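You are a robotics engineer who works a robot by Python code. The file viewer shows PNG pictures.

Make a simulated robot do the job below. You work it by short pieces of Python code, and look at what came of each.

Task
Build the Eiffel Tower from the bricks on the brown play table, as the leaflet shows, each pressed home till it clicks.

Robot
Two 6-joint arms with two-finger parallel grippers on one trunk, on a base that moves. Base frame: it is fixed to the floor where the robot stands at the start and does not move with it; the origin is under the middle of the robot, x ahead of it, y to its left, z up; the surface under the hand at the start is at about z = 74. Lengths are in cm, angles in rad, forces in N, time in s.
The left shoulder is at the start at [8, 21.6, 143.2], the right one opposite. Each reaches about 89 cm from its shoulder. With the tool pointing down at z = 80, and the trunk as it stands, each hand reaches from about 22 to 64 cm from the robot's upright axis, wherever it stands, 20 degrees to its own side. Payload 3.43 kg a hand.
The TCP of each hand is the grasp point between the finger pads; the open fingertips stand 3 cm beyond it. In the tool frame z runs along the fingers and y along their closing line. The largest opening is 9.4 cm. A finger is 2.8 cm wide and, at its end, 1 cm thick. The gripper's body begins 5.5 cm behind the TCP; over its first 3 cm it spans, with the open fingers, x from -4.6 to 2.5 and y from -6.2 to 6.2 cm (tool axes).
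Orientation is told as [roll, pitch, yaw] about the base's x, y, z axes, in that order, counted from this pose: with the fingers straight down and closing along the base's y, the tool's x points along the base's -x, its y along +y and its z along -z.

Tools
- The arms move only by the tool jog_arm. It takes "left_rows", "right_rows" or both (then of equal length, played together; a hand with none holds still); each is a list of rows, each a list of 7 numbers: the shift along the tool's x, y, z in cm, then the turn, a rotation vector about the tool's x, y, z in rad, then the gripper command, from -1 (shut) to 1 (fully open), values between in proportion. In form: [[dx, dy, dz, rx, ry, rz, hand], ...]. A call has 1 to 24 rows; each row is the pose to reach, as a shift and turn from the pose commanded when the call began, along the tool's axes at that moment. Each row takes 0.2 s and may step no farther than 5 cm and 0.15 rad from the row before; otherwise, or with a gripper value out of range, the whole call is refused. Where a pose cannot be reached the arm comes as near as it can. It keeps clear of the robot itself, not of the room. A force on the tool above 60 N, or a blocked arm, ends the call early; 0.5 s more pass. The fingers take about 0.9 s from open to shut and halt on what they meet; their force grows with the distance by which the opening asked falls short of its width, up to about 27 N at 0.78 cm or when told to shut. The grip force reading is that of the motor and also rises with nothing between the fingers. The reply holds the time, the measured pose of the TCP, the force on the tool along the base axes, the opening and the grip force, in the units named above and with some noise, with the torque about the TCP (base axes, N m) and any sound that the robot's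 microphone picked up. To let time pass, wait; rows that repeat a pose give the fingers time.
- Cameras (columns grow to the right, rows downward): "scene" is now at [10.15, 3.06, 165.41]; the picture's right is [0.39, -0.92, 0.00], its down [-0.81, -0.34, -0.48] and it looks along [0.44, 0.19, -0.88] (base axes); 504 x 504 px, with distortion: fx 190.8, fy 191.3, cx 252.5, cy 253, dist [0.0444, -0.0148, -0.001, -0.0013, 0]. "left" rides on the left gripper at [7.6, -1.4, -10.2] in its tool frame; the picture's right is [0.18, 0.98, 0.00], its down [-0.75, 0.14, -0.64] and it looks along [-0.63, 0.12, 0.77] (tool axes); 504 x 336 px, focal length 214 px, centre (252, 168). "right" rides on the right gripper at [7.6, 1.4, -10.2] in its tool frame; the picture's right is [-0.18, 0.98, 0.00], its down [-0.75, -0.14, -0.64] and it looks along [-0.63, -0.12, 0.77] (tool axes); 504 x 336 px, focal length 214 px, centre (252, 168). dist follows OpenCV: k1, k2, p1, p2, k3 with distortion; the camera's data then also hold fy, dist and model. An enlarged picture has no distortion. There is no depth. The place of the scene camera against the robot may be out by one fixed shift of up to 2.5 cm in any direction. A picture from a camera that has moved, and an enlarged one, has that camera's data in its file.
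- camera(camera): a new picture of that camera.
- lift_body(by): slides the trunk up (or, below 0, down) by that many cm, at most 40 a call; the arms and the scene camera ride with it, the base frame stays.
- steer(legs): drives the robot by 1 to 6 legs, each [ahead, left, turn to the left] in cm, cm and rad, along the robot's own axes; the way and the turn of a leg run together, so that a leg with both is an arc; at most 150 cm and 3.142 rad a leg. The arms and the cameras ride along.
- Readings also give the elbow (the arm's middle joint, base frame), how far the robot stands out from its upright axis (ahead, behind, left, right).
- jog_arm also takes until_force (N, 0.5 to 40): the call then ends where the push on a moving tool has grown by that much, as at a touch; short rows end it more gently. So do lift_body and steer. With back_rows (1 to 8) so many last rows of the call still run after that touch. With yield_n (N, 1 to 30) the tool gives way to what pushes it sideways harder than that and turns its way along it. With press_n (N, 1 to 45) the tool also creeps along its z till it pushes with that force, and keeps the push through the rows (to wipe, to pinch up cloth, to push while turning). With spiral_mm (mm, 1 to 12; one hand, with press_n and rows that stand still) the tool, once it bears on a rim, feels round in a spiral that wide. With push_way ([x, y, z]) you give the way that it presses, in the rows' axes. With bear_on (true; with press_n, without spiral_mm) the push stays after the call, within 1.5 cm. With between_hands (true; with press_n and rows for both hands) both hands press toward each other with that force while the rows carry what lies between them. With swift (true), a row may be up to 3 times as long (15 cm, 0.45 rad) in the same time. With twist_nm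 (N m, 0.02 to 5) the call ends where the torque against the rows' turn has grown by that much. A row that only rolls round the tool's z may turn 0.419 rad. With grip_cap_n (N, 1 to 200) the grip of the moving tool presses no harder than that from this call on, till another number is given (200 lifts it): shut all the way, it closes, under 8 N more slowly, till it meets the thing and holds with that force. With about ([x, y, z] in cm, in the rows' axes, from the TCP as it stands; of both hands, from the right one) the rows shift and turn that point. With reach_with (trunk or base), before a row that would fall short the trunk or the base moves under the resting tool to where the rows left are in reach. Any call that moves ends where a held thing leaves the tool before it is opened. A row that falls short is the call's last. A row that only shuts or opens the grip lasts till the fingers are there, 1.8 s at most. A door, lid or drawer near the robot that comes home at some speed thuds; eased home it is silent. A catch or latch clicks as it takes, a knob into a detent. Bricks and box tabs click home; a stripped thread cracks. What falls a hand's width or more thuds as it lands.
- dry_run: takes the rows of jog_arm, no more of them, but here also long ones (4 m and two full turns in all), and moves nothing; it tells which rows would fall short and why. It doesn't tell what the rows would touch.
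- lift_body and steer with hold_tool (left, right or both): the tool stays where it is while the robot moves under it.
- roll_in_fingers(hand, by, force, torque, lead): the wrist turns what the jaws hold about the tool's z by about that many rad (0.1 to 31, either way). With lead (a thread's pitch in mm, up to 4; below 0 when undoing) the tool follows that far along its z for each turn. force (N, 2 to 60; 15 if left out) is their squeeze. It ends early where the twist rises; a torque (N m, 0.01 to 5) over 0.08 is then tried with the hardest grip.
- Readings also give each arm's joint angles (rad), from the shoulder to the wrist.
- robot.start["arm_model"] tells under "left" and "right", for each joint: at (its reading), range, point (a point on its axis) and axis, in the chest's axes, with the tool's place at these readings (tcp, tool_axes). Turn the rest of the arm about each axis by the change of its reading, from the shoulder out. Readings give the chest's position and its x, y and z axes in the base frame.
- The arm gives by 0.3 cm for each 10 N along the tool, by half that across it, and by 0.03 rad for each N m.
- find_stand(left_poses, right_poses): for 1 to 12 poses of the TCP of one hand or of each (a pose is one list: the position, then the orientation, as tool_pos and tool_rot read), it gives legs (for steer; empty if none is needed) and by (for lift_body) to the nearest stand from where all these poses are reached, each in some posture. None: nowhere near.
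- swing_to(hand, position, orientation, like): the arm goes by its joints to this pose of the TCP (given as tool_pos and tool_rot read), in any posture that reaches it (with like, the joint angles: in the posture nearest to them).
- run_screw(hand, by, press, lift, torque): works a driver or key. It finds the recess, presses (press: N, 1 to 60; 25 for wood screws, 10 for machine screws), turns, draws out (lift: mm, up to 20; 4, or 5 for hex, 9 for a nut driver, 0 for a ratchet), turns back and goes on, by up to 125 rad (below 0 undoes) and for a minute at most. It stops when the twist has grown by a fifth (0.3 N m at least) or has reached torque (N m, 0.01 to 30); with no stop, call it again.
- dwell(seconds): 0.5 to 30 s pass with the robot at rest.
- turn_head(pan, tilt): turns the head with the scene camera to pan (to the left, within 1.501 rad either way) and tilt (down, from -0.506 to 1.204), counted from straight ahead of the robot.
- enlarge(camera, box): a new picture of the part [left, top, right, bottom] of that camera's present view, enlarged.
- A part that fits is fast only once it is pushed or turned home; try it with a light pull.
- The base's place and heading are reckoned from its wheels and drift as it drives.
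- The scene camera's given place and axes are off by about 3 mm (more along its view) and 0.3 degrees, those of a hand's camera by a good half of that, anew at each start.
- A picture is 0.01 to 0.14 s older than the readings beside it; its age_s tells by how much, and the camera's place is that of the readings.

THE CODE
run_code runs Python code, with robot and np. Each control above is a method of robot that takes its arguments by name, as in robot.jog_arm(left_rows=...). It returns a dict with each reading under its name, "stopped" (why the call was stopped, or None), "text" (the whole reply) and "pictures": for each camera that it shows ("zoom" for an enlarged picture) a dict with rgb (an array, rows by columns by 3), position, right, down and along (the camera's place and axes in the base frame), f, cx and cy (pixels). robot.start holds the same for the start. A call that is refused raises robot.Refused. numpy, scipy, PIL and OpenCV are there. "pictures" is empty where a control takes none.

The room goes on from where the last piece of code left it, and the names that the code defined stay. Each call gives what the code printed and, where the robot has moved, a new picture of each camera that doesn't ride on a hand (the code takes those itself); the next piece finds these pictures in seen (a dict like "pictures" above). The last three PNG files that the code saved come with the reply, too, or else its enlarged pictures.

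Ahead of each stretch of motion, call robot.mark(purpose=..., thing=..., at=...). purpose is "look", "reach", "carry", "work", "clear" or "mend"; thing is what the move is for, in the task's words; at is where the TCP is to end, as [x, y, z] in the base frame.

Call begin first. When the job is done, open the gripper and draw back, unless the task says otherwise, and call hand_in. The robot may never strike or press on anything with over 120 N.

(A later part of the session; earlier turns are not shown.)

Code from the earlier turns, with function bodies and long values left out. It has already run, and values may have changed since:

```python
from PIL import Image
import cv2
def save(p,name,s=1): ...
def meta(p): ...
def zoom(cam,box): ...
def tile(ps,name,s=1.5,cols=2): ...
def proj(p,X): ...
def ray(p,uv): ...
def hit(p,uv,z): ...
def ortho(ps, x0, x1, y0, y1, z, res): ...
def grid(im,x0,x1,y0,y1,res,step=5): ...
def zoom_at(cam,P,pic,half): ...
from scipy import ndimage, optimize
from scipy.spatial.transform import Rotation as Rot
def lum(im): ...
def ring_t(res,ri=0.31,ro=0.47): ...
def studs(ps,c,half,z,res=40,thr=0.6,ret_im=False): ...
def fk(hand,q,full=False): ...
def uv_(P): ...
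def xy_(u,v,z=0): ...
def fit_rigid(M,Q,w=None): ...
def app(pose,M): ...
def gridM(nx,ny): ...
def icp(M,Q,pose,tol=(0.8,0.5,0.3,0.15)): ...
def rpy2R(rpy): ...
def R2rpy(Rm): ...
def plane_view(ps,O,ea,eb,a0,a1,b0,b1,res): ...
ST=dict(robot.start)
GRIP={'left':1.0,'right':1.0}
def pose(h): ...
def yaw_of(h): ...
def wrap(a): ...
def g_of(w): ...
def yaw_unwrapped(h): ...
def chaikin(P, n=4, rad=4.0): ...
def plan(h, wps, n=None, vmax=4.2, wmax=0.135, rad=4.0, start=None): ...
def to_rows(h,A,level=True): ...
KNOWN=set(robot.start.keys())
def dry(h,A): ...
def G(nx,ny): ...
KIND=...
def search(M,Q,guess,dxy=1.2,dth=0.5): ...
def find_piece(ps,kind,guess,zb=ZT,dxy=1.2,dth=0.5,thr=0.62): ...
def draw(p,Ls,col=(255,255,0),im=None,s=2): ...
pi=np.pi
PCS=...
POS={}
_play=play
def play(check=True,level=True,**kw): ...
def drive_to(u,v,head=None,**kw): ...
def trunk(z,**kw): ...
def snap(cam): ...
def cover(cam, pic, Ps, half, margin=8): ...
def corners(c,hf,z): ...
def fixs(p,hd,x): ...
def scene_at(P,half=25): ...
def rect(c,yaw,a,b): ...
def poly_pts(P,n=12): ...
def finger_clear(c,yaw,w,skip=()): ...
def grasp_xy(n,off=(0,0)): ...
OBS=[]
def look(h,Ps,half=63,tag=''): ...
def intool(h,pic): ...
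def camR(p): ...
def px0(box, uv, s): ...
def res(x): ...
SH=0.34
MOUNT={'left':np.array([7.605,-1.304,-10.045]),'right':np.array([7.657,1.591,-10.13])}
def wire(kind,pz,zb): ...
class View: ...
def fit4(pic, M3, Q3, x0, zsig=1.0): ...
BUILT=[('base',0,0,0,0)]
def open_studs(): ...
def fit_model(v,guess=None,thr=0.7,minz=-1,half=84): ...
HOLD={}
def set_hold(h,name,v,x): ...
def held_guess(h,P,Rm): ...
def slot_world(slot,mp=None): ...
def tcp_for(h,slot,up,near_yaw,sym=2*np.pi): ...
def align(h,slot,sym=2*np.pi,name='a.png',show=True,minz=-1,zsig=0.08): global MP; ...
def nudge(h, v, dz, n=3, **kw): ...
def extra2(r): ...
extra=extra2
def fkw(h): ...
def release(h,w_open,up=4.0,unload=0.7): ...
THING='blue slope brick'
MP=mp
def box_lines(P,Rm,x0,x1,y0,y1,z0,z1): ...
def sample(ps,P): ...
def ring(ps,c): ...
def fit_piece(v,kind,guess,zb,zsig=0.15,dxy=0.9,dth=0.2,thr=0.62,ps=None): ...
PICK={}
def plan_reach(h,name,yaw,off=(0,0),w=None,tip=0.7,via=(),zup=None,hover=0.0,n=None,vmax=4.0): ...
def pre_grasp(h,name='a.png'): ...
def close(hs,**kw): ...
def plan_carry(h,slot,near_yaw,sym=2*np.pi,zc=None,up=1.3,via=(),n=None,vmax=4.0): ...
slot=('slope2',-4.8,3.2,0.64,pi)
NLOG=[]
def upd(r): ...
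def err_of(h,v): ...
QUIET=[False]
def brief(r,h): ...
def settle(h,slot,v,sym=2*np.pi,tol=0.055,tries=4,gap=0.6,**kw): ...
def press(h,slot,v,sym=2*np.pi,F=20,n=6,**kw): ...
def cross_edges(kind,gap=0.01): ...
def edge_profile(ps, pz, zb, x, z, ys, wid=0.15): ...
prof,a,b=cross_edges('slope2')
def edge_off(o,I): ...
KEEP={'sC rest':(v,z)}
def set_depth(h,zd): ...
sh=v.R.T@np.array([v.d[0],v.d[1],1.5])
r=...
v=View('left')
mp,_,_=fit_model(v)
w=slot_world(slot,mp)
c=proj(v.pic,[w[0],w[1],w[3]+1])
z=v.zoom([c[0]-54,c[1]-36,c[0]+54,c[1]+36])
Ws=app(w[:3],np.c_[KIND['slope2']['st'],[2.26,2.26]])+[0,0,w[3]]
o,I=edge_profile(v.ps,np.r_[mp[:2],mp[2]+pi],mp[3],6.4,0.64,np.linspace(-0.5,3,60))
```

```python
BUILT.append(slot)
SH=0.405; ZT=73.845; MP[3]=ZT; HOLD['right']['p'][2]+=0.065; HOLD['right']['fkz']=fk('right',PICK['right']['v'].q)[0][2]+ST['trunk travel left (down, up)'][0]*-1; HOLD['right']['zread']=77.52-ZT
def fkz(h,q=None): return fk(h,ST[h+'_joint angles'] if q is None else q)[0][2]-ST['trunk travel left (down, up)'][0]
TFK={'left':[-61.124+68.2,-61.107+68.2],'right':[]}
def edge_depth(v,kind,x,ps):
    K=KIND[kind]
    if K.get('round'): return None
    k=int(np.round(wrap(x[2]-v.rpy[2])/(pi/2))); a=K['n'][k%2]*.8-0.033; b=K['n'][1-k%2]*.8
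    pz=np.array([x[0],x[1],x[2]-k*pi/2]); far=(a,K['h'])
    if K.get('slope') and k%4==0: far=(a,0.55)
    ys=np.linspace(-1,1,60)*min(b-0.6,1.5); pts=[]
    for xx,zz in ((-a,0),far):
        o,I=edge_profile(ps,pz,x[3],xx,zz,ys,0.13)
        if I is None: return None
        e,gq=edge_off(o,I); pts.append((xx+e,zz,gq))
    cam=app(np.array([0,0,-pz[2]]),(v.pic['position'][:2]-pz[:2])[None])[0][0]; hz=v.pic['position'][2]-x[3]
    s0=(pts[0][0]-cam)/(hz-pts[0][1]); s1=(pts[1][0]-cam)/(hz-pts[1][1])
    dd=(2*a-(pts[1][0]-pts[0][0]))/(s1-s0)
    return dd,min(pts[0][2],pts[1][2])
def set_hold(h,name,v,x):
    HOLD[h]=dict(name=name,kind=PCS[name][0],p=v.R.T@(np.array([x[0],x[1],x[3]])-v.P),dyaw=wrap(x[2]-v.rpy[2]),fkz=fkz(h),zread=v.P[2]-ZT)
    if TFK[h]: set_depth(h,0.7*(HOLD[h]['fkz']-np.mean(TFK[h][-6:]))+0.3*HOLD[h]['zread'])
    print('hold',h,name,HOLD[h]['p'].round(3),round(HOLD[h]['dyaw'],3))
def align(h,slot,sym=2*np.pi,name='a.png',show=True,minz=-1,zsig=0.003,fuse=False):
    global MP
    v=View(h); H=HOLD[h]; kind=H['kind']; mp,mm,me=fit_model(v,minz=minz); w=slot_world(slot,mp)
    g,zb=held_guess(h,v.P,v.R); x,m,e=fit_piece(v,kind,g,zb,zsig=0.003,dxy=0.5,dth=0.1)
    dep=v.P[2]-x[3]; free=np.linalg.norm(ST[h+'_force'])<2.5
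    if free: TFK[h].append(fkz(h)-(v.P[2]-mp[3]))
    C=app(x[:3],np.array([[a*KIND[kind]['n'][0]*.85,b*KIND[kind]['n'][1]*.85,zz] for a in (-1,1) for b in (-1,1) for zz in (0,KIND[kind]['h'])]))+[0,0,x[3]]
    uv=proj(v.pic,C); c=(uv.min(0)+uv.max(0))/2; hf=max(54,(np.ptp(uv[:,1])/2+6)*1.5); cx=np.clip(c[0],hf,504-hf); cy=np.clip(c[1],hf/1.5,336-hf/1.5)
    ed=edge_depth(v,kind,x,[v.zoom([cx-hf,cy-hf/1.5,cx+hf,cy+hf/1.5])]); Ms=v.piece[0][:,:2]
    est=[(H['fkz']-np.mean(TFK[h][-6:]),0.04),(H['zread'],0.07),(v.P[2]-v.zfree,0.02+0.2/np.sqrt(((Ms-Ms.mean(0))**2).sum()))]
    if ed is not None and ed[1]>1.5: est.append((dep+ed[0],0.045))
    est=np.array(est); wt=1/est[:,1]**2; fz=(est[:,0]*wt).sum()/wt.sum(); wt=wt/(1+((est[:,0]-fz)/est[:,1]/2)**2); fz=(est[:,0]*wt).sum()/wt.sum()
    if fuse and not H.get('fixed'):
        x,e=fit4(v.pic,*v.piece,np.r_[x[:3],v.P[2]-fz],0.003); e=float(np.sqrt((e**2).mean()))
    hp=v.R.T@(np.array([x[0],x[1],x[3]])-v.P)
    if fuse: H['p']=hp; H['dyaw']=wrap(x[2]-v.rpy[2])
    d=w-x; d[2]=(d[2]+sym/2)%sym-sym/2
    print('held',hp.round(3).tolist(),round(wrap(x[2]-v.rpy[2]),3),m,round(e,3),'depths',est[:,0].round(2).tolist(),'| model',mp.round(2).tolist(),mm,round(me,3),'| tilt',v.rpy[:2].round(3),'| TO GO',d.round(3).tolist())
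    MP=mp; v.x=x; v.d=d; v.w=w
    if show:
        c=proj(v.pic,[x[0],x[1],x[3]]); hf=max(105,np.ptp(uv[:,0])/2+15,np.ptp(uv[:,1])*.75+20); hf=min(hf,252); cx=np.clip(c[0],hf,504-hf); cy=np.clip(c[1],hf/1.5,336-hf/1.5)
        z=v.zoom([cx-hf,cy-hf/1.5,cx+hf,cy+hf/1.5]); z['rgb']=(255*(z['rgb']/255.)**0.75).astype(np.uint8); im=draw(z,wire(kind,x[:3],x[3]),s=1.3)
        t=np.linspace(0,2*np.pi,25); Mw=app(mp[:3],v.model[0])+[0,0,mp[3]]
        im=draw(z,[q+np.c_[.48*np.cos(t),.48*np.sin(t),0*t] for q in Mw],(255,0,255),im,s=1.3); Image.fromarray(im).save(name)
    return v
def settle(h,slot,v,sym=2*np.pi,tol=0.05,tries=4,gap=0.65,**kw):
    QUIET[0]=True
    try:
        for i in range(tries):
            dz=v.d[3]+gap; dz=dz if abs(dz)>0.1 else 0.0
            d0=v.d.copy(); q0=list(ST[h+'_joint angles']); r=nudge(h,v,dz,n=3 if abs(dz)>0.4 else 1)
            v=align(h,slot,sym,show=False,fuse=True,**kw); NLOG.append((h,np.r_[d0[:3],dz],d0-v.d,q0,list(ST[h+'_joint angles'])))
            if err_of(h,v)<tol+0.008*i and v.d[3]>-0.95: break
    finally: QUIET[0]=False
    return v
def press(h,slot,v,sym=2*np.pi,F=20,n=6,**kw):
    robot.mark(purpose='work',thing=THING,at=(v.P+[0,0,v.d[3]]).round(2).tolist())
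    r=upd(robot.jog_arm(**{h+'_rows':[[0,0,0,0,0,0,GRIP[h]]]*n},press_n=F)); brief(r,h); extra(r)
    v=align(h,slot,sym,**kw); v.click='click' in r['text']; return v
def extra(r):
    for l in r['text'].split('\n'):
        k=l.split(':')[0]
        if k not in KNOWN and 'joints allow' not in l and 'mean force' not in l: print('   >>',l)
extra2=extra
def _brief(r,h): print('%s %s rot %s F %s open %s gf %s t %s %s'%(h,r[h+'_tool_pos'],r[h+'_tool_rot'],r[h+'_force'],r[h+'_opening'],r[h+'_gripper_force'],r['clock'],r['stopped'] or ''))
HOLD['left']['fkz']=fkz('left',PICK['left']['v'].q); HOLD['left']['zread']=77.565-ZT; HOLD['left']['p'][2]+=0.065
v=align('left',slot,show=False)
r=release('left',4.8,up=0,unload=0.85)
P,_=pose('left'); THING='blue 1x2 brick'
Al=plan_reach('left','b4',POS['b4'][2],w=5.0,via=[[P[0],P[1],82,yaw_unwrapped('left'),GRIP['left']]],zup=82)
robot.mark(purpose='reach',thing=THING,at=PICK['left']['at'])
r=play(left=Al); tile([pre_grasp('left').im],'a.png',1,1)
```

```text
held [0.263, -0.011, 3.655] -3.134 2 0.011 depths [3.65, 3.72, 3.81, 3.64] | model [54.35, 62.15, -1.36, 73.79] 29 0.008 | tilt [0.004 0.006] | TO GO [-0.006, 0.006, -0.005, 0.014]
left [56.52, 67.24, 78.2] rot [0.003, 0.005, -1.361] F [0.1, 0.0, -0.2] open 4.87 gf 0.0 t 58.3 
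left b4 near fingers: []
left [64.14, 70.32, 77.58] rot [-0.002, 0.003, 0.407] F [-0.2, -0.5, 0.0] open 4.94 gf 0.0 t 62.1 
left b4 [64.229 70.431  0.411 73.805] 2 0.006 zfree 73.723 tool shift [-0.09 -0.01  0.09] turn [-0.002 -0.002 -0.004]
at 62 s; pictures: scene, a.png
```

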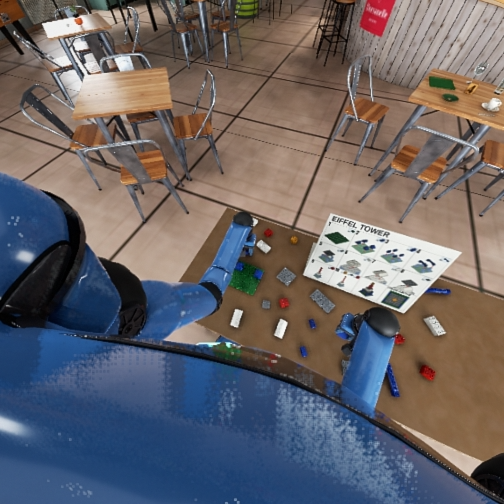

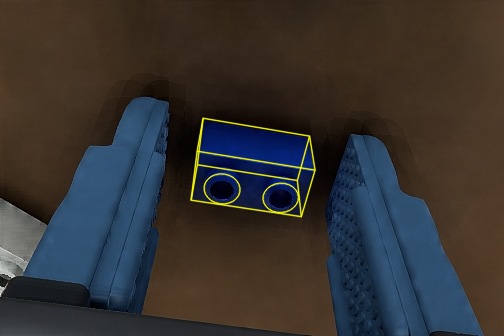

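```python
def chest_frame():
    x,y,hd=ST['robot x, y, heading']; return np.array([x,y,ST['chest position'][2]]),Rot.from_euler('z',hd).as_matrix(),hd
def ik(h,a):
    C,Rz,hd=chest_frame(); p=Rz.T@(np.array(a[:3])-C); sg=1 if h=='left' else -1; sh=np.array([7.97,21.56*sg]); d=p[:2]-sh; az=np.arctan2(d[1],d[0]); r=np.linalg.norm(d)
    def res(x):
        t=fk('left',[0,x[0],0,x[1],0,-(x[0]+x[1]),0])[0]; return [t[0]-7.97-r,t[2]-p[2]]
    x=optimize.least_squares(res,[0.2,1.4],bounds=([-1.15,0.035],[2.16,2.565])).x
    return [sg*az,x[0],0,x[1],0,-(x[0]+x[1]),sg*(a[3]-hd-az)]
def capsules(h,q):
    C,Rz,hd=chest_frame(); p,Rt,pts=fk(h,q,True); W=lambda a:C+Rz@a; s=-1.4 if h=='left' else 1.4
    T=lambda x,y,z:W(p+Rt@np.array([x,y,z]))
    return [(W(pts[1]),W(pts[3]),6),(W(pts[3]),W(pts[5]),4.6),(W(pts[5]),T(0,0,-9),4.8),(T(0,-3.5,-7),T(0,3.5,-7),3),(T(3,s,-13),T(8.5,s,-11),2.8),(T(0,0,-4),T(0,0,1),3)]
def seg_d(a,b,c,d):
    t=np.linspace(0,1,14)[:,None]; return np.linalg.norm((a+t*(b-a))[:,None]-(c+t*(d-c))[None],axis=2).min()
def arm_gap(A):
    n=max(len(a) for a in A.values()); best=(99,0)
    for i in sorted(set(list(range(0,n,2))+[n-1])):
        c={h:capsules(h,ik(h,A[h][min(i,len(A[h])-1)]) if h in A else ST[h+'_joint angles']) for h in ('left','right')}
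        g=min(seg_d(a,b,c_,d)-r1-r2 for a,b,r1 in c['left'] for c_,d,r2 in c['right'])
        if g<best[0]: best=(round(g,1),i)
    return best
def play(check=True,level=True,mingap=2.5,**kw):
    A={h:kw[h] for h in ('left','right') if h in kw}; g=arm_gap(A); print('gap between arms',g,'rows',max(len(a) for a in A.values()))
    if g[0]<mingap: raise RuntimeError('arms too close')
    for h in A:
        t=dry(h,A[h])
        if check and 'every row is in reach' not in t: raise RuntimeError(t)
    return _play(level=level,**kw)
r=close(['left'])
slot=('slope2',4.8,-3.2,0.64,0.0); THING='blue slope brick'
Ar=plan_carry('right',slot,1.8,zc=82.3)
P,_=pose('left'); Wl=xy_(66,76,83)
Al=plan('left',[[P[0],P[1],82.5,yaw_unwrapped('left'),-1],[*Wl,1.3,-1]],n=len(Ar),rad=2.5)
robot.mark(purpose='carry',thing=THING,at=HOLD['right']['at'])
r=play(left=Al,right=Ar)
v=align('right',slot,fuse=True)
```

```text
left [64.1, 70.29, 77.56] rot [-0.002, 0.003, 0.407] F [0.7, 0.7, 1.0] open 3.04 gf 27.5 t 63.2 
   fit [64.346 70.489  0.416 73.701] 2 0.013 zfree 73.511
hold left b4 [-0.149 -0.007  3.687] 0.01
to [52.23 56.84 79.47  1.77] via z 82.3
gap between arms (np.float64(13.8), 14) rows 16
left [47.23, 88.99, 83.02] rot [0.003, -0.005, 1.303] F [-0.5, 0.2, 0.0] open 3.04 gf 27.2 t 66.9 
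right [52.21, 56.84, 79.55] rot [0.001, 0.003, 1.773] F [-0.2, -0.5, 0.9] open 3.05 gf 27.0 t 66.9 
held [0.014, -0.0, 3.825] 3.135 2 0.01 depths [3.84, 3.67, 3.98, 3.83] | model [54.04, 62.37, -1.35, 73.71] 12 0.009 | tilt [0.    0.002] | TO GO [-0.216, 0.107, 0.021, -1.298]
at 67 s; pictures: scene, g.png, a.png
```

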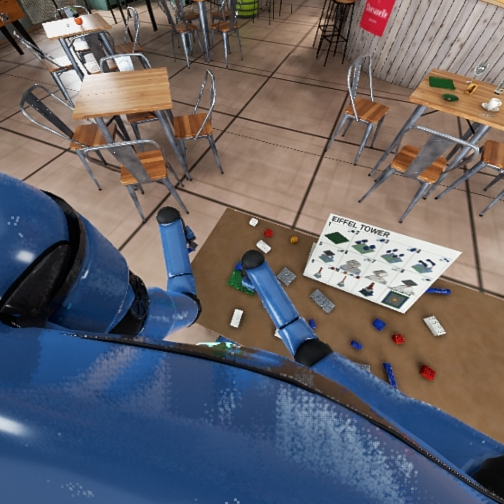

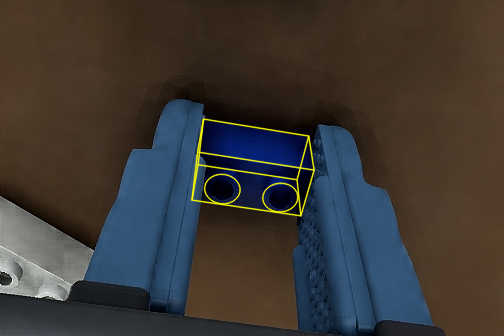

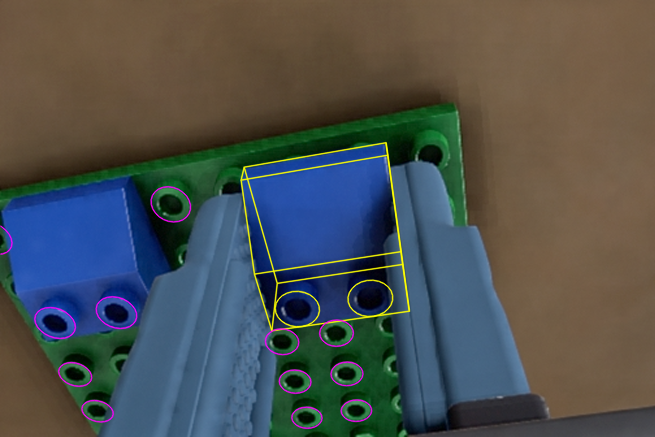

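```python
_fit_piece=fit_piece
def fit_piece(v,kind,guess,zb,**kw):
    x,m,e=_fit_piece(v,kind,guess,zb,**kw); return x,m,e
_fit4=fit4; YAWLOCK=[None]
def fit4(pic,M3,Q3,x0,zsig=1.0):
    uv=proj(pic,Q3); dep=((Q3-pic['position'])@pic['along'])/pic['f']; yl=YAWLOCK[0]
    def res(x): return np.r_[((proj(pic,app(x[:3],M3)+[0,0,x[3]])-uv)*dep[:,None]).ravel()/0.007,(x[3]-x0[3])/zsig,0 if yl is None else ((x[2]-yl+pi/4)%(pi/2)-pi/4)/0.002]
    n=2*len(M3)
    def rho(z):
        o=np.array([z,np.ones_like(z),np.zeros_like(z)]); t=1+z[:n]/4; o[0,:n]=8*(np.sqrt(t)-1); o[1,:n]=t**-.5; o[2,:n]=-t**-1.5/8; return o
    s=optimize.least_squares(res,x0,loss=rho)
    return s.x,np.linalg.norm(s.fun[:n].reshape(-1,2),axis=1)*0.007
def fit_model(v,guess=None,thr=0.62,minz=-1,half=84):
    YAWLOCK[0]=None
    x=np.array(MP if guess is None else guess,float); M=open_studs(); M=M[M[:,2]>minz]; z0=ZT
    W=app(x[:3],M)+[0,0,x[3]]; uv=proj(v.pic,W); ok=(uv[:,0]>0)&(uv[:,0]<504)&(uv[:,1]>0)&(uv[:,1]<215)&((W-v.pic['position'])@v.pic['along']>3); M=M[ok]
    ps=v.cover(np.concatenate([W[ok]+[a,b,0] for a in (-.9,.9) for b in (-.9,.9)]),half); x[3]=z0
    for it,tol in enumerate((0.65,0.12)):
        Ms=[];Qs=[]
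        for lv in np.unique(M[:,2].round(2)):
            Ml=M[np.abs(M[:,2]-lv)<0.02]; Q=studs(ps,x[:2],np.linalg.norm(Ml[:,:2],axis=1).max()+1.3,x[3]+lv,thr=thr+(0.06 if it==0 else -0.05))
            if len(Q)==0: continue
            D=np.linalg.norm(app(x[:3],Ml)[:,None,:2]-Q[None,:,:2],axis=2); m=D.min(1)<tol
            Ms+=list(Ml[m]); Qs+=list(Q[D.argmin(1)[m],:3])
        Ms=np.array(Ms);Qs=np.array(Qs)
        if it==0:
            d=(Qs-app(x[:3],Ms))[:,:2]; cnt=(np.linalg.norm(d[:,None]-d[None],axis=2)<0.15).sum(1); m=np.linalg.norm(d-d[cnt.argmax()],axis=1)<0.22; Ms,Qs=Ms[m],Qs[m]
        x,e=fit4(v.pic,Ms,Qs,np.r_[x[:3],z0],0.08); m=e<0.04
        x,e=fit4(v.pic,Ms[m],Qs[m],np.r_[x[:3],z0],0.08)
    v.model=(Ms[m],Qs[m])
    if v.h in HOLD and not KIND[HOLD[v.h]['kind']].get('round') and not HOLD[v.h].get('nolock'): YAWLOCK[0]=v.rpy[2]
    return x,int(m.sum()),float(np.sqrt((e**2).mean()))
_align=align
def align(*a,**k):
    try: return _align(*a,**k)
    finally: YAWLOCK[0]=None
TFK['right']=[]
v=align('right',slot,fuse=True,show=False)
v=settle('right',slot,v)
if err_of('right',v)<0.08: v=press('right',slot,v)
```

```text
held [0.017, -0.003, 3.823] 3.141 2 0.013 depths [3.83, 3.67, 4.0, 3.83] | model [54.04, 62.35, -1.35, 73.73] 14 0.011 | tilt [0.    0.002] | TO GO [-0.223, 0.104, 0.014, -1.295]
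held [0.034, 0.015, 3.811] 3.141 2 0.008 depths [3.82, 3.67, 3.92, 3.83] | model [54.15, 62.38, -1.35, 73.69] 15 0.011 | tilt [-0.007 -0.003] | TO GO [0.038, -0.04, 0.006, -0.712]
held [0.026, 0.0, 3.805] 3.141 2 0.011 depths [3.81, 3.67, 3.96, 3.83] | model [54.1, 62.28, -1.35, 73.69] 15 0.012 | tilt [0.    0.002] | TO GO [-0.023, 0.036, -0.002, -0.652]
right [52.1, 56.93, 78.52] rot [0.003, 0.003, 1.791] F [-1.5, -5.8, 19.4] open 3.05 gf 27.2 t 69.7 
held [0.025, -0.006, 3.806] 3.141 2 0.013 depths [3.81, 3.67, 3.97, 3.82] | model [54.11, 62.33, -1.35, 73.64] 15 0.016 | tilt [0.002 0.002] | TO GO [-0.037, 0.08, -0.002, -0.447]
at 70 s; pictures: scene, a.png
```

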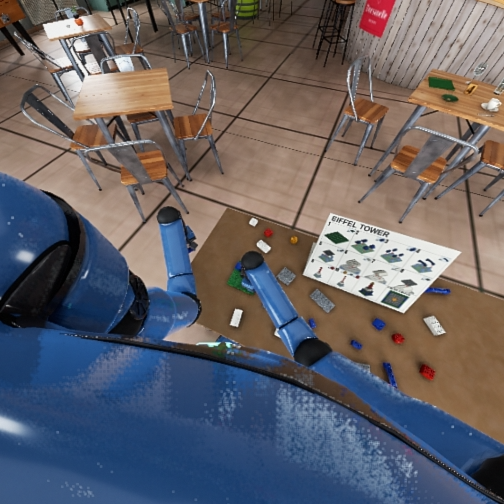

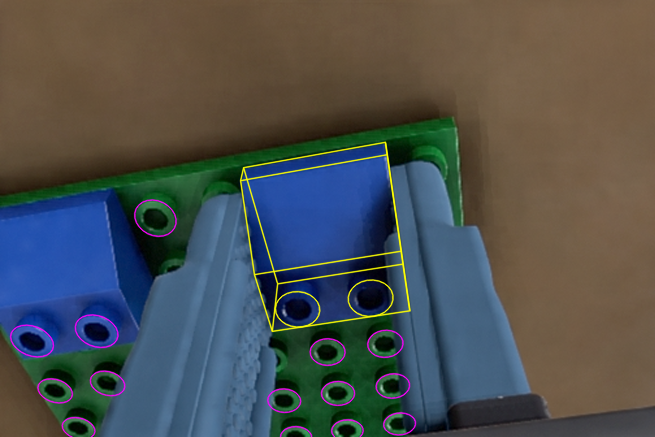

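```python
def pnp6(pic,M3,Q3,x0):
    uv=proj(pic,Q3); dep=((Q3-pic['position'])@pic['along'])/pic['f']
    def res(x):
        W=Rot.from_rotvec([x[4],x[5],0]).apply(app(np.array([0,0,x[2]]),M3))+[x[0],x[1],x[3]]
        return ((proj(pic,W)-uv)*dep[:,None]).ravel()/0.007
    s=optimize.least_squares(res,np.r_[x0,0,0],loss='soft_l1',f_scale=2); cov=np.linalg.inv(s.jac.T@s.jac)
    return s.x,np.sqrt(np.diag(cov)),s.fun.reshape(-1,2)*.007
v=View('right'); mp,mm,me=fit_model(v,half=50); YAWLOCK[0]=None; print(mp,mm,me)
Ms,Qs=v.model; x,sd,rs=pnp6(v.pic,Ms,Qs,mp); print(x.round(4),sd.round(4),np.sqrt((rs**2).sum(1).mean()),'tilt in tool',(v.R.T@[x[4],x[5],0]).round(4))
oo=[ring(v.ps,q) for q in Qs]
for M_,q,o in zip(Ms,Qs,oo): print(M_.round(1),(v.R.T@(q-(app(mp[:3],M_[None])[0]+[0,0,mp[3]])))[:2].round(3),None if o is None else ((v.R.T@(o[:3]-q))[:2].round(3),o[3:].round(3)))
z=v.zoom([190,60,330,153]); 
o,I=edge_profile([z],mp[:3],mp[3],6.4-0.033,0.64,np.linspace(-4.5,-2,60),0.1); print('plate top edge',edge_off(o,I),I.mean(0)[::3,1].round().tolist())
o,I=edge_profile([z],mp[:3],mp[3],6.4-0.033,0.0,np.linspace(-4.5,-2,60),0.1); print('plate foot edge',edge_off(o,I))
o,I=edge_profile([z],mp[:3],mp[3],6.4-0.033,1.06,np.linspace(-4.2,-2.2,60),0.2); print('brick foot edge',edge_off(o,I))
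Image.fromarray(draw(z,wire('slope2',slot_world(slot,mp)[:3],mp[3]+1.06),im=cv2.resize((255*(z['rgb']/255.)**0.6).astype(np.uint8),None,fx=2,fy=2,interpolation=cv2.INTER_CUBIC))).save('a.png')
```

```text
[54.12207832 62.33222192 -1.35365401 73.63385649] 15 0.010521014081933755
[ 5.41224e+01  6.23231e+01 -1.35570e+00  7.36366e+01 -4.10000e-03
 -2.10000e-03] [0.0026 0.007  0.0008 0.007  0.0012 0.001 ] 0.007389888721974152 tilt in tool [0.0012 0.0045 0.    ]
[-2.4 -4.   1. ] [0.009 0.014] (array([-0.002, -0.029]), array([0.293, 0.002]))
[-2.4 -2.4  1. ] [ 0.011 -0.003] None
[-2.4 -0.8  1. ] [ 0.013 -0.   ] (array([ 0.001, -0.004]), array([0.288, 0.006]))
[-0.8 -4.   1. ] [-0.002  0.011] (array([ 0.001, -0.033]), array([0.288, 0.004]))
[-0.8 -2.4  1. ] [-0.002 -0.002] (array([ 0.   , -0.007]), array([0.291, 0.003]))
[-0.8 -0.8  1. ] [ 0.001 -0.006] (array([-0.002, -0.003]), array([0.292, 0.004]))
[-0.8  5.6  1. ] [ 0.007 -0.011] (array([0.007, 0.005]), array([0.294, 0.002]))
[ 0.8 -4.   1. ] [-0.012  0.008] (array([ 0.   , -0.026]), array([0.291, 0.005]))
[ 0.8 -2.4  1. ] [-0.012 -0.003] (array([ 0.003, -0.006]), array([0.292, 0.003]))
[0.8 4.  1. ] [-0.001 -0.01 ] (array([0.011, 0.001]), array([0.285, 0.004]))
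[0.8 5.6 1. ] [ 0.004 -0.011] None
[5.6 0.8 1. ] [-0.011 -0.004] None
[5.6 5.6 1. ] [-0.009 -0.003] (array([ 0.006, -0.006]), array([0.292, 0.005]))
[4.  2.4 3. ] [-0.015 -0.004] (array([0.003, 0.003]), array([0.285, 0.005]))
[4. 4. 3.] [-0.017 -0.002] (array([-0.001,  0.004]), array([0.286, 0.004]))
plate top edge (np.float64(-0.020940689239399606), np.float32(5.4819384)) [21.0, 16.0, 15.0, 17.0, 19.0, 25.0, 37.0, 52.0, 64.0, 69.0, 69.0, 68.0, 67.0, 66.0, 64.0, 62.0, 60.0]
plate foot edge (np.float64(-0.015746060937205496), np.float32(3.4829383))
brick foot edge (np.float64(0.07720777427821095), np.float32(8.184263))
at 70 s; pictures: a.png
```

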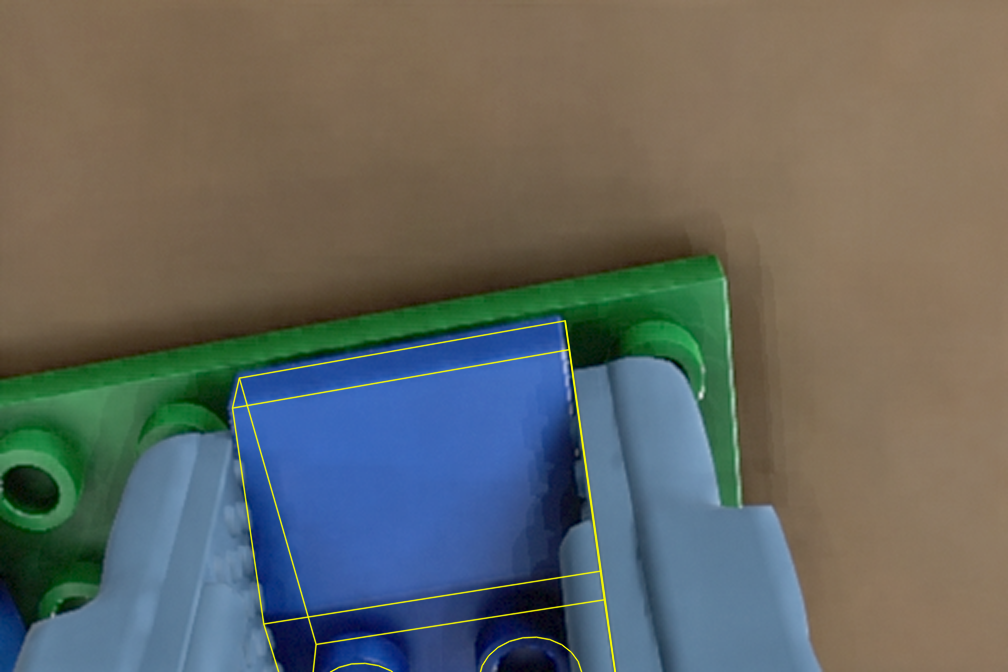

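```python
def nudge(h,v,dz,n=3,pre=(),**kw):
    d=v.d; c=np.array([v.x[0],v.x[1],v.x[3]]); Rt=rpy2R([0,0,v.rpy[2]+d[2]]) if np.abs(v.rpy[:2]).max()>0.006 else Rot.from_euler('z',d[2]).as_matrix()@v.R
    dR=Rt@v.R.T; Pn=c+np.array([d[0],d[1],dz])+dR@(v.P-c); sh=v.R.T@(Pn-v.P); rv=Rot.from_matrix(v.R.T@Rt).as_rotvec(); rows=[[0,0,-u,0,0,0,GRIP[h]] for u in pre]
    for i in range(1,n+1):
        f=min(1,i/max(1,n-1)); rows.append([float(a) for a in [sh[0]*f,sh[1]*f,sh[2]*i/n,*(rv*f),GRIP[h]]])
    rows.append(rows[-1])
    r=upd(robot.jog_arm(**{h+'_rows':rows},**kw)); brief(r,h); extra(r); return r
def unpress(h,slot,v,sym=2*np.pi,F=20,usedepth=True,**kw):
    H=HOLD[h]
    if usedepth and abs(v.d[3]+0.42)<0.2:
        set_depth(h,H['p'][2]-(v.d[3]+0.42)*0.8); H['fixed']=True; v=align(h,slot,sym,show=False,**kw)
    robot.mark(purpose='mend',thing=THING,at=(v.P+[0,0,0.2]).round(2).tolist())
    up=F*0.044+0.2; nudge(h,v,up,n=1,pre=(up*0.6,up))
    return align(h,slot,sym,show=False,fuse=True,**kw)
def seat(h,slot,v,sym=2*np.pi,F=20,attempts=2,tol=0.035,**kw):
    for a in range(attempts):
        if a>0: v=unpress(h,slot,v,sym,F,**kw)
        if not(err_of(h,v)<tol and v.d[3]>-0.8): v=settle(h,slot,v,sym,tol=tol,gap=0.6,tries=5,**kw)
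        if err_of(h,v)>0.075: print('NOT ALIGNED'); v.click=False; return v
        v=press(h,slot,v,sym,F,**kw)
        if v.click or v.d[3]>-0.2: break
    return v
v=align('right',slot,show=False)
v=unpress('right',slot,v)
v=seat('right',slot,v,attempts=1)
for h,c,mv,q0,q1 in NLOG[3:]: print(h,c.round(3),(mv-c).round(3),np.round(np.array(q1)-q0,3))
```

```text
held [0.026, -0.005, 3.806] 3.141 2 0.011 depths [3.81, 3.67, 3.95, 3.82] | model [54.12, 62.33, -1.35, 73.64] 15 0.016 | tilt [0.002 0.002] | TO GO [-0.036, 0.079, -0.002, -0.445]
held [0.012, -0.007, 3.825] 3.141 2 0.009 depths [3.81, 3.67, 3.94, 3.82] | model [54.12, 62.33, -1.35, 73.64] 15 0.015 | tilt [0.002 0.002] | TO GO [-0.034, 0.065, -0.002, -0.425]
right [51.94, 56.99, 78.94] rot [0.005, 0.006, 1.792] F [0.5, 1.1, -0.8] open 3.05 gf 27.1 t 70.6 
held [0.006, -0.007, 3.825] 3.141 2 0.01 depths [3.81, 3.67, 3.93, 3.82] | model [54.0, 62.34, -1.35, 73.78] 15 0.012 | tilt [0.004 0.007] | TO GO [-0.016, 0.0, -0.002, -0.752]
right [52.2, 57.06, 78.16] rot [0.004, 0.005, 1.791] F [0.4, -5.5, 22.0] open 3.05 gf 27.2 t 72.0 
   >> heard: click
held [0.002, -0.008, 3.825] 3.141 2 0.009 depths [3.81, 3.67, 3.93, 3.83] | model [54.18, 62.45, -1.35, 73.71] 15 0.013 | tilt [0.002 0.006] | TO GO [-0.008, -0.024, -0.0, -0.01]
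right [-0.223  0.104  0.014 -0.645] [-0.038  0.04  -0.006  0.062] [-0.009 -0.002  0.    -0.015 -0.005  0.026 -0.002]
right [ 0.038 -0.04   0.006  0.   ] [ 0.023 -0.036  0.002 -0.06 ] [ 0.005  0.002  0.    -0.004  0.005 -0.005 -0.011]
at 72 s; pictures: scene, a.png
```

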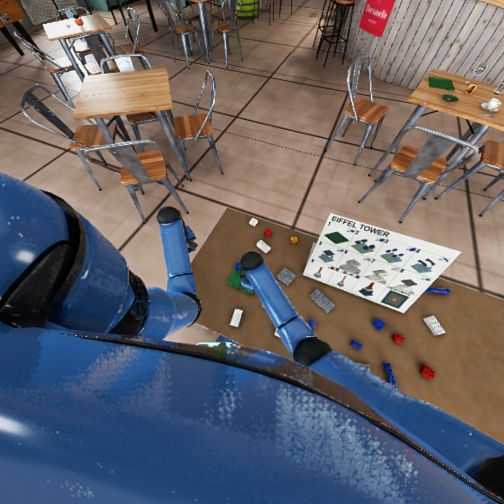

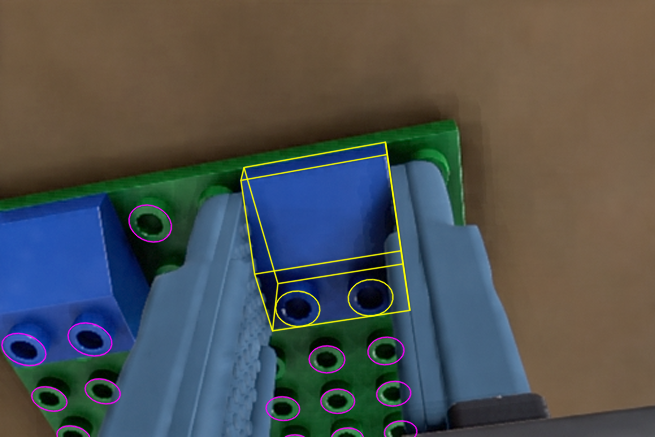

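```python
BUILT.append(slot)
ZTH={'left':73.845,'right':73.70}
_Vinit=View.__init__
def _vi(s,h,tag=''):
    global ZT
    ZT=ZTH[h]; _Vinit(s,h,tag)
View.__init__=_vi
_plan_reach=plan_reach
def plan_reach(h,*a,**k):
    global ZT
    ZT=ZTH[h]; return _plan_reach(h,*a,**k)
_tcp_for=tcp_for
def tcp_for(h,*a,**k):
    MP[3]=ZTH[h]; return _tcp_for(h,*a,**k)
def up_first(h,z):
    P,_=pose(h); return [[P[0],P[1],z,yaw_unwrapped(h),GRIP[h]]]
r=release('right',4.6,up=0,unload=0.9)
Ar=plan_reach('right','sB',POS['sB'][2],(-0.2,0),w=5.4,via=up_first('right',82.6),zup=82.2)
robot.mark(purpose='reach',thing=THING,at=PICK['right']['at'])
r=play(right=Ar); tile([pre_grasp('right').im],'a.png',1,1)
```

```text
right [52.05, 56.96, 78.28] rot [0.0, 0.008, 1.789] F [0.8, -0.6, 0.4] open 4.55 gf 0.0 t 73.1 
right sB near fingers: []
gap between arms (np.float64(13.7), 0) rows 18
right [69.46, 7.16, 77.19] rot [0.007, -0.002, 1.341] F [-0.1, 0.0, 0.4] open 5.35 gf 0.1 t 77.2 
right sB [69.654  7.929  1.346 73.67 ] 2 0.004 zfree 73.605 tool shift [-0.59  0.01 -0.16] turn [ 0.007  0.002 -0.005]
at 77 s; pictures: scene, a.png
```

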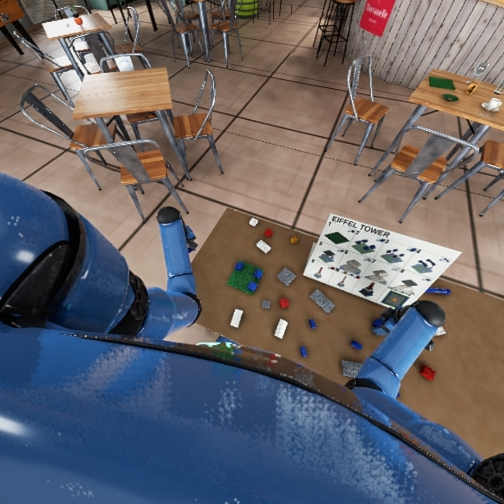

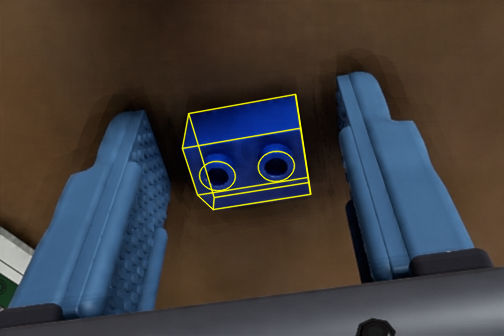

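```python
def refresh(h,names,half=63):
    v=View(h)
    for n in names:
        k=PCS[n][0]
        try:
            x,m,e=fit_piece(v,k,POS[n],ZT,zsig=0.02,dxy=0.8,dth=0.1)
            ok=m>=max(2,0.6*len(KIND[k]['st'])) and e<0.04
            print('  refresh',n,ok,x.round(2),m,round(e,3),(x[:3]-POS[n]).round(2))
            if ok: POS[n]=x[:3]
        except Exception as ex: print('  refresh',n,'not seen')
refresh('right',['rr','r2','a1','w2'])
r=close(['right'])
slot=('slope2',-4.8,-3.2,0.64,pi)
Ar=plan_carry('right',slot,1.8,zc=82.3)
robot.mark(purpose='carry',thing=THING,at=HOLD['right']['at'])
r=play(right=Ar)
v=align('right',slot,fuse=True)
if np.hypot(*v.d[:2])<0.6: v=seat('right',slot,v)
```

```text
refresh rr False [68.77  0.51 -0.38 73.7 ] 2 0.001 [0.09 0.41 0.  ]
  refresh r2 not seen
  refresh a1 not seen
  refresh w2 not seen
right [69.63, 7.64, 77.27] rot [-0.001, 0.004, 1.343] F [-0.3, 0.4, 0.1] open 3.09 gf 26.5 t 78.2 
   fit [69.639  7.828  1.349 73.649] 2 0.008 zfree 73.528
hold right sB [-0.061  0.019  3.54 ] 0.006
to [50.05 66.38 79.18  1.78] via z 82.3
gap between arms (np.float64(6.4), 18) rows 20
Traceback (most recent call last):
  File "code50", line 17, in <module>
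    r=play(right=Ar)
  File "code45", line 28, in play
    if check and 'every row is in reach' not in t: raise RuntimeError(t)
                                                   ^^^^^^^^^^^^^^^^^^^^^
RuntimeError: right hand would fall short: row 18, 19, 20 (row 18: the arm would meet the robot's body; short by 0.5 cm and 0.0 rad; no clear posture reaches the last pose from here; it does with the base 0.0 cm ahead and 10.0 to the left; it does with the tool turned by [0.262, 0.052, 0.0] rad about the base axes; with reach_with the robot looks for a place from which the rows are in reach)
at 78 s; pictures: scene, g.png
```

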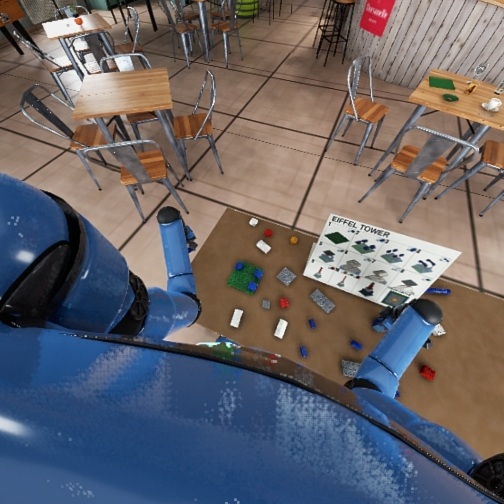

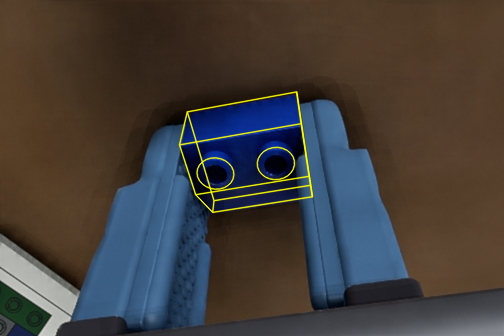

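```python
T=tcp_for('right',slot,0,1.8)
for zz in (78,79,80,81,82,83):
    A=plan('right',up_first('right',83)+[[T[0],T[1],83,T[3],-1],[T[0],T[1],zz-0.01,T[3],-1]],rad=1); print(zz,dry('right',A)[:110])
for (X,Y) in ((-4,-3.2),(4,-3.2),(4,3.2),(0,-4)):
    c=app(MP[:3],np.array([[X,Y]],float))[0]
    for zz in (77,79):
        A=plan('right',up_first('right',83)+[[c[0],c[1],83,T[3],-1],[c[0],c[1],zz,T[3],-1]],rad=1); print(X,Y,zz,dry('right',A)[:110])
```

```text
78 right hand would fall short: row 18, 19, 20 (row 18: the arm would meet the robot's body; short by 2.0 cm and 
79 right hand would fall short: row 17, 18, 19 (row 17: the arm would meet the robot's body; short by 1.1 cm and 
80 right hand would fall short: row 18, 19 (row 18: the arm would meet the robot's body; short by 2.5 cm and 0.01
81 right hand would fall short: row 18, 19 (row 18: the arm would meet the robot's body; short by 2.0 cm and 0.01
82 right hand would fall short: row 18, 19 (row 18: the arm would meet the robot's body; short by 1.3 cm and 0.0 
83 right hand would fall short: row 18, 19 (row 18: the arm would meet the robot's body; short by 0.6 cm and 0.0 
-4 -3.2 77 right hand would fall short: row 18, 19, 20 (row 18: the arm would meet the robot's body; short by 1.6 cm and 
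-4 -3.2 79 right hand would fall short: row 17, 18, 19 (row 17: the arm would meet the robot's body; short by 0.6 cm and 
4 -3.2 77 every row is in reach
4 -3.2 79 every row is in reach
4 3.2 77 every row is in reach
4 3.2 79 every row is in reach
0 -4 77 every row is in reach
0 -4 79 every row is in reach
at 78 s; pictures: scene
```

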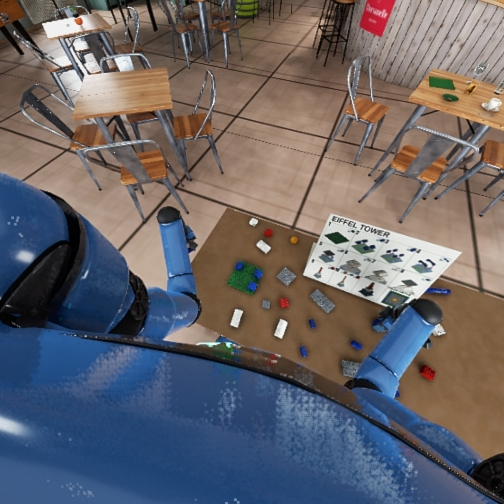

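```python
x0,y0,hd=ST['robot x, y, heading']; dth=0.12
c=app(np.array([x0,y0,-dth]),(T[:2]-[x0,y0])[None])[0]
Ar=plan('right',up_first('right',82.4)+[[c[0],c[1],82.4,T[3]-dth,-1]],rad=2.5,vmax=4)
robot.mark(purpose='carry',thing=THING,at=tcp_for('right',slot,1.3,1.8)[:3].round(2).tolist())
r=play(right=Ar)
r=upd(robot.steer(legs=[[0,0,dth]])); brief(r,'right'); extra(r); print(r['robot x, y, heading'],r['trunk travel left (down, up)'])
v=align('right',slot,fuse=True)
```

```text
gap between arms (np.float64(11.5), 17) rows 18
right [53.58, 62.68, 82.52] rot [0.001, 0.003, 1.665] F [-0.2, 0.0, 0.1] open 3.09 gf 26.8 t 82.2 
right [49.89, 66.7, 82.43] rot [0.0, 0.001, 1.787] F [-0.1, 0.4, 0.0] open 3.09 gf 25.9 t 83.4 
[20.09, 34.4, 0.358] [-68.2, 15.8]
held [-0.044, 0.02, 3.501] 0.0 2 0.018 depths [3.54, 3.56, 3.76, 3.27] | model [54.07, 62.55, -1.35, 73.69] 38 0.01 | tilt [-0.002  0.001] | TO GO [0.002, -0.249, 0.004, -4.612]
at 83 s; pictures: scene, a.png
```

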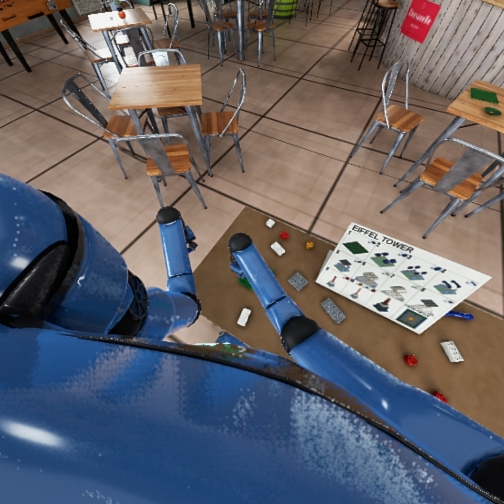

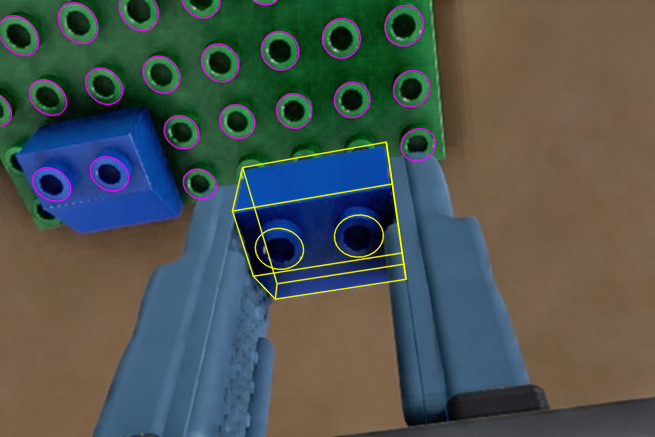

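```python
def edge_depth(v,kind,x,ps):
    K=KIND[kind]
    if K.get('round'): return None
    k=int(np.round(wrap(x[2]-v.rpy[2])/(pi/2))); a=K['n'][k%2]*.8-0.033; b=K['n'][1-k%2]*.8
    pz=np.array([x[0],x[1],x[2]-k*pi/2]); far=(a,K['h'])
    if K.get('slope') and k%4==0: far=(a,0.64)
    ys=np.linspace(-1,1,60)*min(b-0.6,1.5); pts=[]
    for xx,zz in ((-a,0),far):
        o,I=edge_profile(ps,pz,x[3],xx,zz,ys,0.13)
        if I is None: return None
        e,gq=edge_off(o,I); pts.append((xx+e,zz,gq))
    cam=app(np.array([0,0,-pz[2]]),(v.pic['position'][:2]-pz[:2])[None])[0][0]; hz=v.pic['position'][2]-x[3]
    s0=(pts[0][0]-cam)/(hz-pts[0][1]); s1=(pts[1][0]-cam)/(hz-pts[1][1]); v.edges=np.round([pts[0][0]+a,pts[1][0]-a],3)
    return (2*a-(pts[1][0]-pts[0][0]))/(s1-s0),min(pts[0][2],pts[1][2])
def align(h,slot,sym=2*np.pi,name='a.png',show=True,minz=-1,fuse=False):
  global MP
  try:
    v=View(h); H=HOLD[h]; kind=H['kind']; mp,mm,me=fit_model(v,minz=minz); w=slot_world(slot,mp)
    g,zb=held_guess(h,v.P,v.R); x,m,e=fit_piece(v,kind,g,zb,zsig=0.003,dxy=0.5,dth=0.1)
    dep=v.P[2]-x[3]; free=np.linalg.norm(ST[h+'_force'])<2.5
    if free: TFK[h].append(fkz(h)-(v.P[2]-mp[3]))
    if H.get('trunk',ST['trunk travel left (down, up)'][0])==ST['trunk travel left (down, up)'][0] or 'dfk' not in H: H['dfk']=H['fkz']-np.mean(TFK[h][-6:])
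    C=app(x[:3],np.array([[a*KIND[kind]['n'][0]*.85,b*KIND[kind]['n'][1]*.85,zz] for a in (-1,1) for b in (-1,1) for zz in (0,KIND[kind]['h'])]))+[0,0,x[3]]
    uv=proj(v.pic,C); c=(uv.min(0)+uv.max(0))/2; hf=max(54,(np.ptp(uv[:,1])/2+6)*1.5); cx=np.clip(c[0],hf,504-hf); cy=np.clip(c[1],hf/1.5,336-hf/1.5)
    v.edges=None; ed=edge_depth(v,kind,x,[v.zoom([cx-hf,cy-hf/1.5,cx+hf,cy+hf/1.5])]); Ms=v.piece[0][:,:2]
    est=[(H['dfk'],0.04),(H['zread'],0.07),(v.P[2]-v.zfree,0.02+0.25/np.sqrt(((Ms-Ms.mean(0))**2).sum()))]
    if ed is not None and ed[1]>1.5: est.append((dep+ed[0],0.05))
    est=np.array(est); wt0=1/est[:,1]**2; fz=(est[:,0]*wt0).sum()/wt0.sum()
    for it in range(3): wt=wt0/(1+((est[:,0]-fz)/est[:,1]/1.5)**2); fz=(est[:,0]*wt).sum()/wt.sum()
    if fuse and not H.get('fixed'):
        x,e=fit4(v.pic,*v.piece,np.r_[x[:3],v.P[2]-fz],0.003); e=float(np.sqrt((e**2).mean()))
    hp=v.R.T@(np.array([x[0],x[1],x[3]])-v.P); ym=hp[1]
    if len(Ms)<=4 and abs(ym)<0.05: x[:2]-=(v.R[:,1]*ym*0.6)[:2]; hp[1]*=0.4
    if fuse: H['p']=hp; H['dyaw']=wrap(x[2]-v.rpy[2])
    d=w-x; d[2]=(d[2]+sym/2)%sym-sym/2
    print('held',hp.round(3).tolist(),round(wrap(x[2]-v.rpy[2]),3),m,round(e,3),'depths',est[:,0].round(2).tolist(),v.edges,'| model',mp.round(2).tolist(),mm,round(me,3),'| tilt',v.rpy[:2].round(3),'| TO GO',d.round(3).tolist())
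    MP=mp; v.x=x; v.d=d; v.w=w
    if show:
        c=proj(v.pic,[x[0],x[1],x[3]]); hf=max(105,np.ptp(uv[:,0])/2+15,np.ptp(uv[:,1])*.75+20); hf=min(hf,252); cx=np.clip(c[0],hf,504-hf); cy=np.clip(c[1],hf/1.5,336-hf/1.5)
        z=v.zoom([cx-hf,cy-hf/1.5,cx+hf,cy+hf/1.5]); z['rgb']=(255*(z['rgb']/255.)**0.75).astype(np.uint8); im=draw(z,wire(kind,x[:3],x[3]),s=1.3)
        t=np.linspace(0,2*np.pi,25); Mw=app(mp[:3],v.model[0])+[0,0,mp[3]]
        im=draw(z,[q+np.c_[.48*np.cos(t),.48*np.sin(t),0*t] for q in Mw],(255,0,255),im,s=1.3); Image.fromarray(im).save(name)
    return v
  finally: YAWLOCK[0]=None
def set_hold(h,name,v,x):
    H=HOLD[h]=dict(name=name,kind=PCS[name][0],p=v.R.T@(np.array([x[0],x[1],x[3]])-v.P),dyaw=wrap(x[2]-v.rpy[2]),fkz=fkz(h),zread=v.P[2]-ZT,trunk=ST['trunk travel left (down, up)'][0])
    H['dfk']=H['fkz']-np.mean(TFK[h][-6:]); set_depth(h,0.7*H['dfk']+0.3*H['zread'])
    if not KIND[H['kind']].get('round'): H['dyaw']=np.round(H['dyaw']/(pi/2))*pi/2
    print('hold',h,name,H['p'].round(3),round(H['dyaw'],3))
v=align('right',slot,fuse=True,show=False)
r=nudge('right',v,v.d[3]+0.8,n=4)
v=align('right',slot,fuse=True,show=False)
v=seat('right',slot,v)
```

```text
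held [-0.066, 0.005, 3.537] 0.0 2 0.015 depths [3.55, 3.56, 3.75, 3.46] [0.047 0.058] | model [54.07, 62.54, -1.35, 73.69] 38 0.011 | tilt [-0.002  0.001] | TO GO [-0.008, -0.274, 0.004, -4.574]
right [49.91, 66.24, 78.71] rot [0.0, 0.001, 1.787] F [0.0, -0.3, 0.5] open 3.09 gf 27.0 t 85.2 
held [-0.07, 0.003, 3.54] 0.001 2 0.016 depths [3.55, 3.56, 3.76, 3.42] [0.04  0.071] | model [54.12, 62.39, -1.35, 73.68] 33 0.011 | tilt [-0.001  0.001] | TO GO [0.081, 0.047, 0.004, -0.899]
held [-0.083, 0.002, 3.552] 0.0 2 0.016 depths [3.57, 3.56, 3.78, 3.43] [0.037 0.066] | model [54.1, 62.44, -1.35, 73.68] 33 0.013 | tilt [-0.     0.003] | TO GO [-0.017, -0.051, -0.005, -0.625]
held [-0.085, 0.002, 3.557] 0.001 2 0.015 depths [3.58, 3.56, 3.76, 3.43] [0.035 0.068] | model [54.1, 62.41, -1.35, 73.71] 33 0.012 | tilt [-0.001  0.002] | TO GO [-0.074, -0.018, 0.002, -0.552]
held [-0.086, 0.004, 3.562] 0.0 2 0.016 depths [3.58, 3.56, 3.8, 3.43] [0.037 0.07 ] | model [54.03, 62.46, -1.35, 73.75] 33 0.013 | tilt [-0.002  0.003] | TO GO [0.065, 0.052, 0.005, -0.493]
held [-0.085, 0.002, 3.554] 0.0 2 0.015 depths [3.57, 3.56, 3.77, 3.43] [0.032 0.066] | model [54.04, 62.46, -1.35, 73.72] 34 0.013 | tilt [-0.     0.003] | TO GO [-0.046, 0.043, -0.005, -0.665]
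held [-0.085, 0.001, 3.55] 0.0 2 0.013 depths [3.57, 3.56, 3.73, 3.43] [0.031 0.063] | model [54.07, 62.54, -1.35, 73.74] 33 0.011 | tilt [0.    0.003] | TO GO [0.012, -0.028, -0.005, -0.653]
right [49.84, 66.38, 78.39] rot [0.0, 0.007, 1.793] F [0.2, -5.1, 20.6] open 3.09 gf 27.2 t 89.3 
held [-0.11, 0.002, 3.55] 0.001 2 0.013 depths [3.57, 3.56, 3.73, 3.46] [0.012 0.035] | model [54.0, 62.52, -1.35, 73.67] 33 0.011 | tilt [-0.002  0.007] | TO GO [0.017, -0.076, -0.005, -0.469]
held [-0.133, 0.0, 3.589] 0.001 2 0.012 depths [3.57, 3.56, 3.76, 3.46] [0.008 0.042] | model [54.0, 62.51, -1.35, 73.68] 33 0.012 | tilt [-0.002  0.007] | TO GO [0.02, -0.098, -0.005, -0.43]
right [49.91, 66.27, 78.57] rot [0.003, -0.003, 1.785] F [-0.5, 0.5, 0.2] open 3.09 gf 26.7 t 90.2 
held [-0.11, -0.004, 3.59] 0.0 2 0.01 depths [3.57, 3.56, 3.73, 3.42] [0.024 0.068] | model [54.16, 62.49, -1.35, 73.8] 33 0.012 | tilt [ 0.002 -0.002] | TO GO [0.078, 0.043, 0.004, -0.561]
held [-0.111, -0.004, 3.59] 0.001 2 0.01 depths [3.56, 3.56, 3.71, 3.42] [0.022 0.067] | model [54.06, 62.52, -1.35, 73.81] 33 0.013 | tilt [ 0.002 -0.002] | TO GO [0.035, 0.056, 0.004, -0.578]
held [-0.113, -0.004, 3.59] 0.0 2 0.01 depths [3.56, 3.56, 3.73, 3.43] [0.02  0.064] | model [54.09, 62.47, -1.35, 73.7] 33 0.013 | tilt [ 0.002 -0.001] | TO GO [-0.054, -0.027, -0.003, -0.59]
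held [-0.112, -0.004, 3.59] 0.0 2 0.01 depths [3.54, 3.56, 3.72, 3.43] [0.021 0.065] | model [54.07, 62.46, -1.35, 73.7] 32 0.011 | tilt [ 0.002 -0.001] | TO GO [-0.059, -0.028, -0.004, -0.593]
held [-0.11, -0.003, 3.59] 0.0 2 0.011 depths [3.56, 3.56, 3.74, 3.42] [0.024 0.068] | model [54.07, 62.47, -1.35, 73.8] 33 0.011 | tilt [ 0.004 -0.002] | TO GO [0.008, 0.034, 0.004, -0.58]
right [49.86, 66.3, 78.1] rot [0.0, 0.0, 1.787] F [0.0, -6.3, 21.2] open 3.09 gf 27.1 t 93.6 
held [-0.112, -0.001, 3.59] 0.001 2 0.009 depths [3.56, 3.56, 3.7, 3.44] [0.027 0.067] | model [54.05, 62.51, -1.35, 73.75] 33 0.012 | tilt [-0.001 -0.001] | TO GO [-0.017, 0.033, 0.0, -0.101]
at 94 s; pictures: scene, a.png
```

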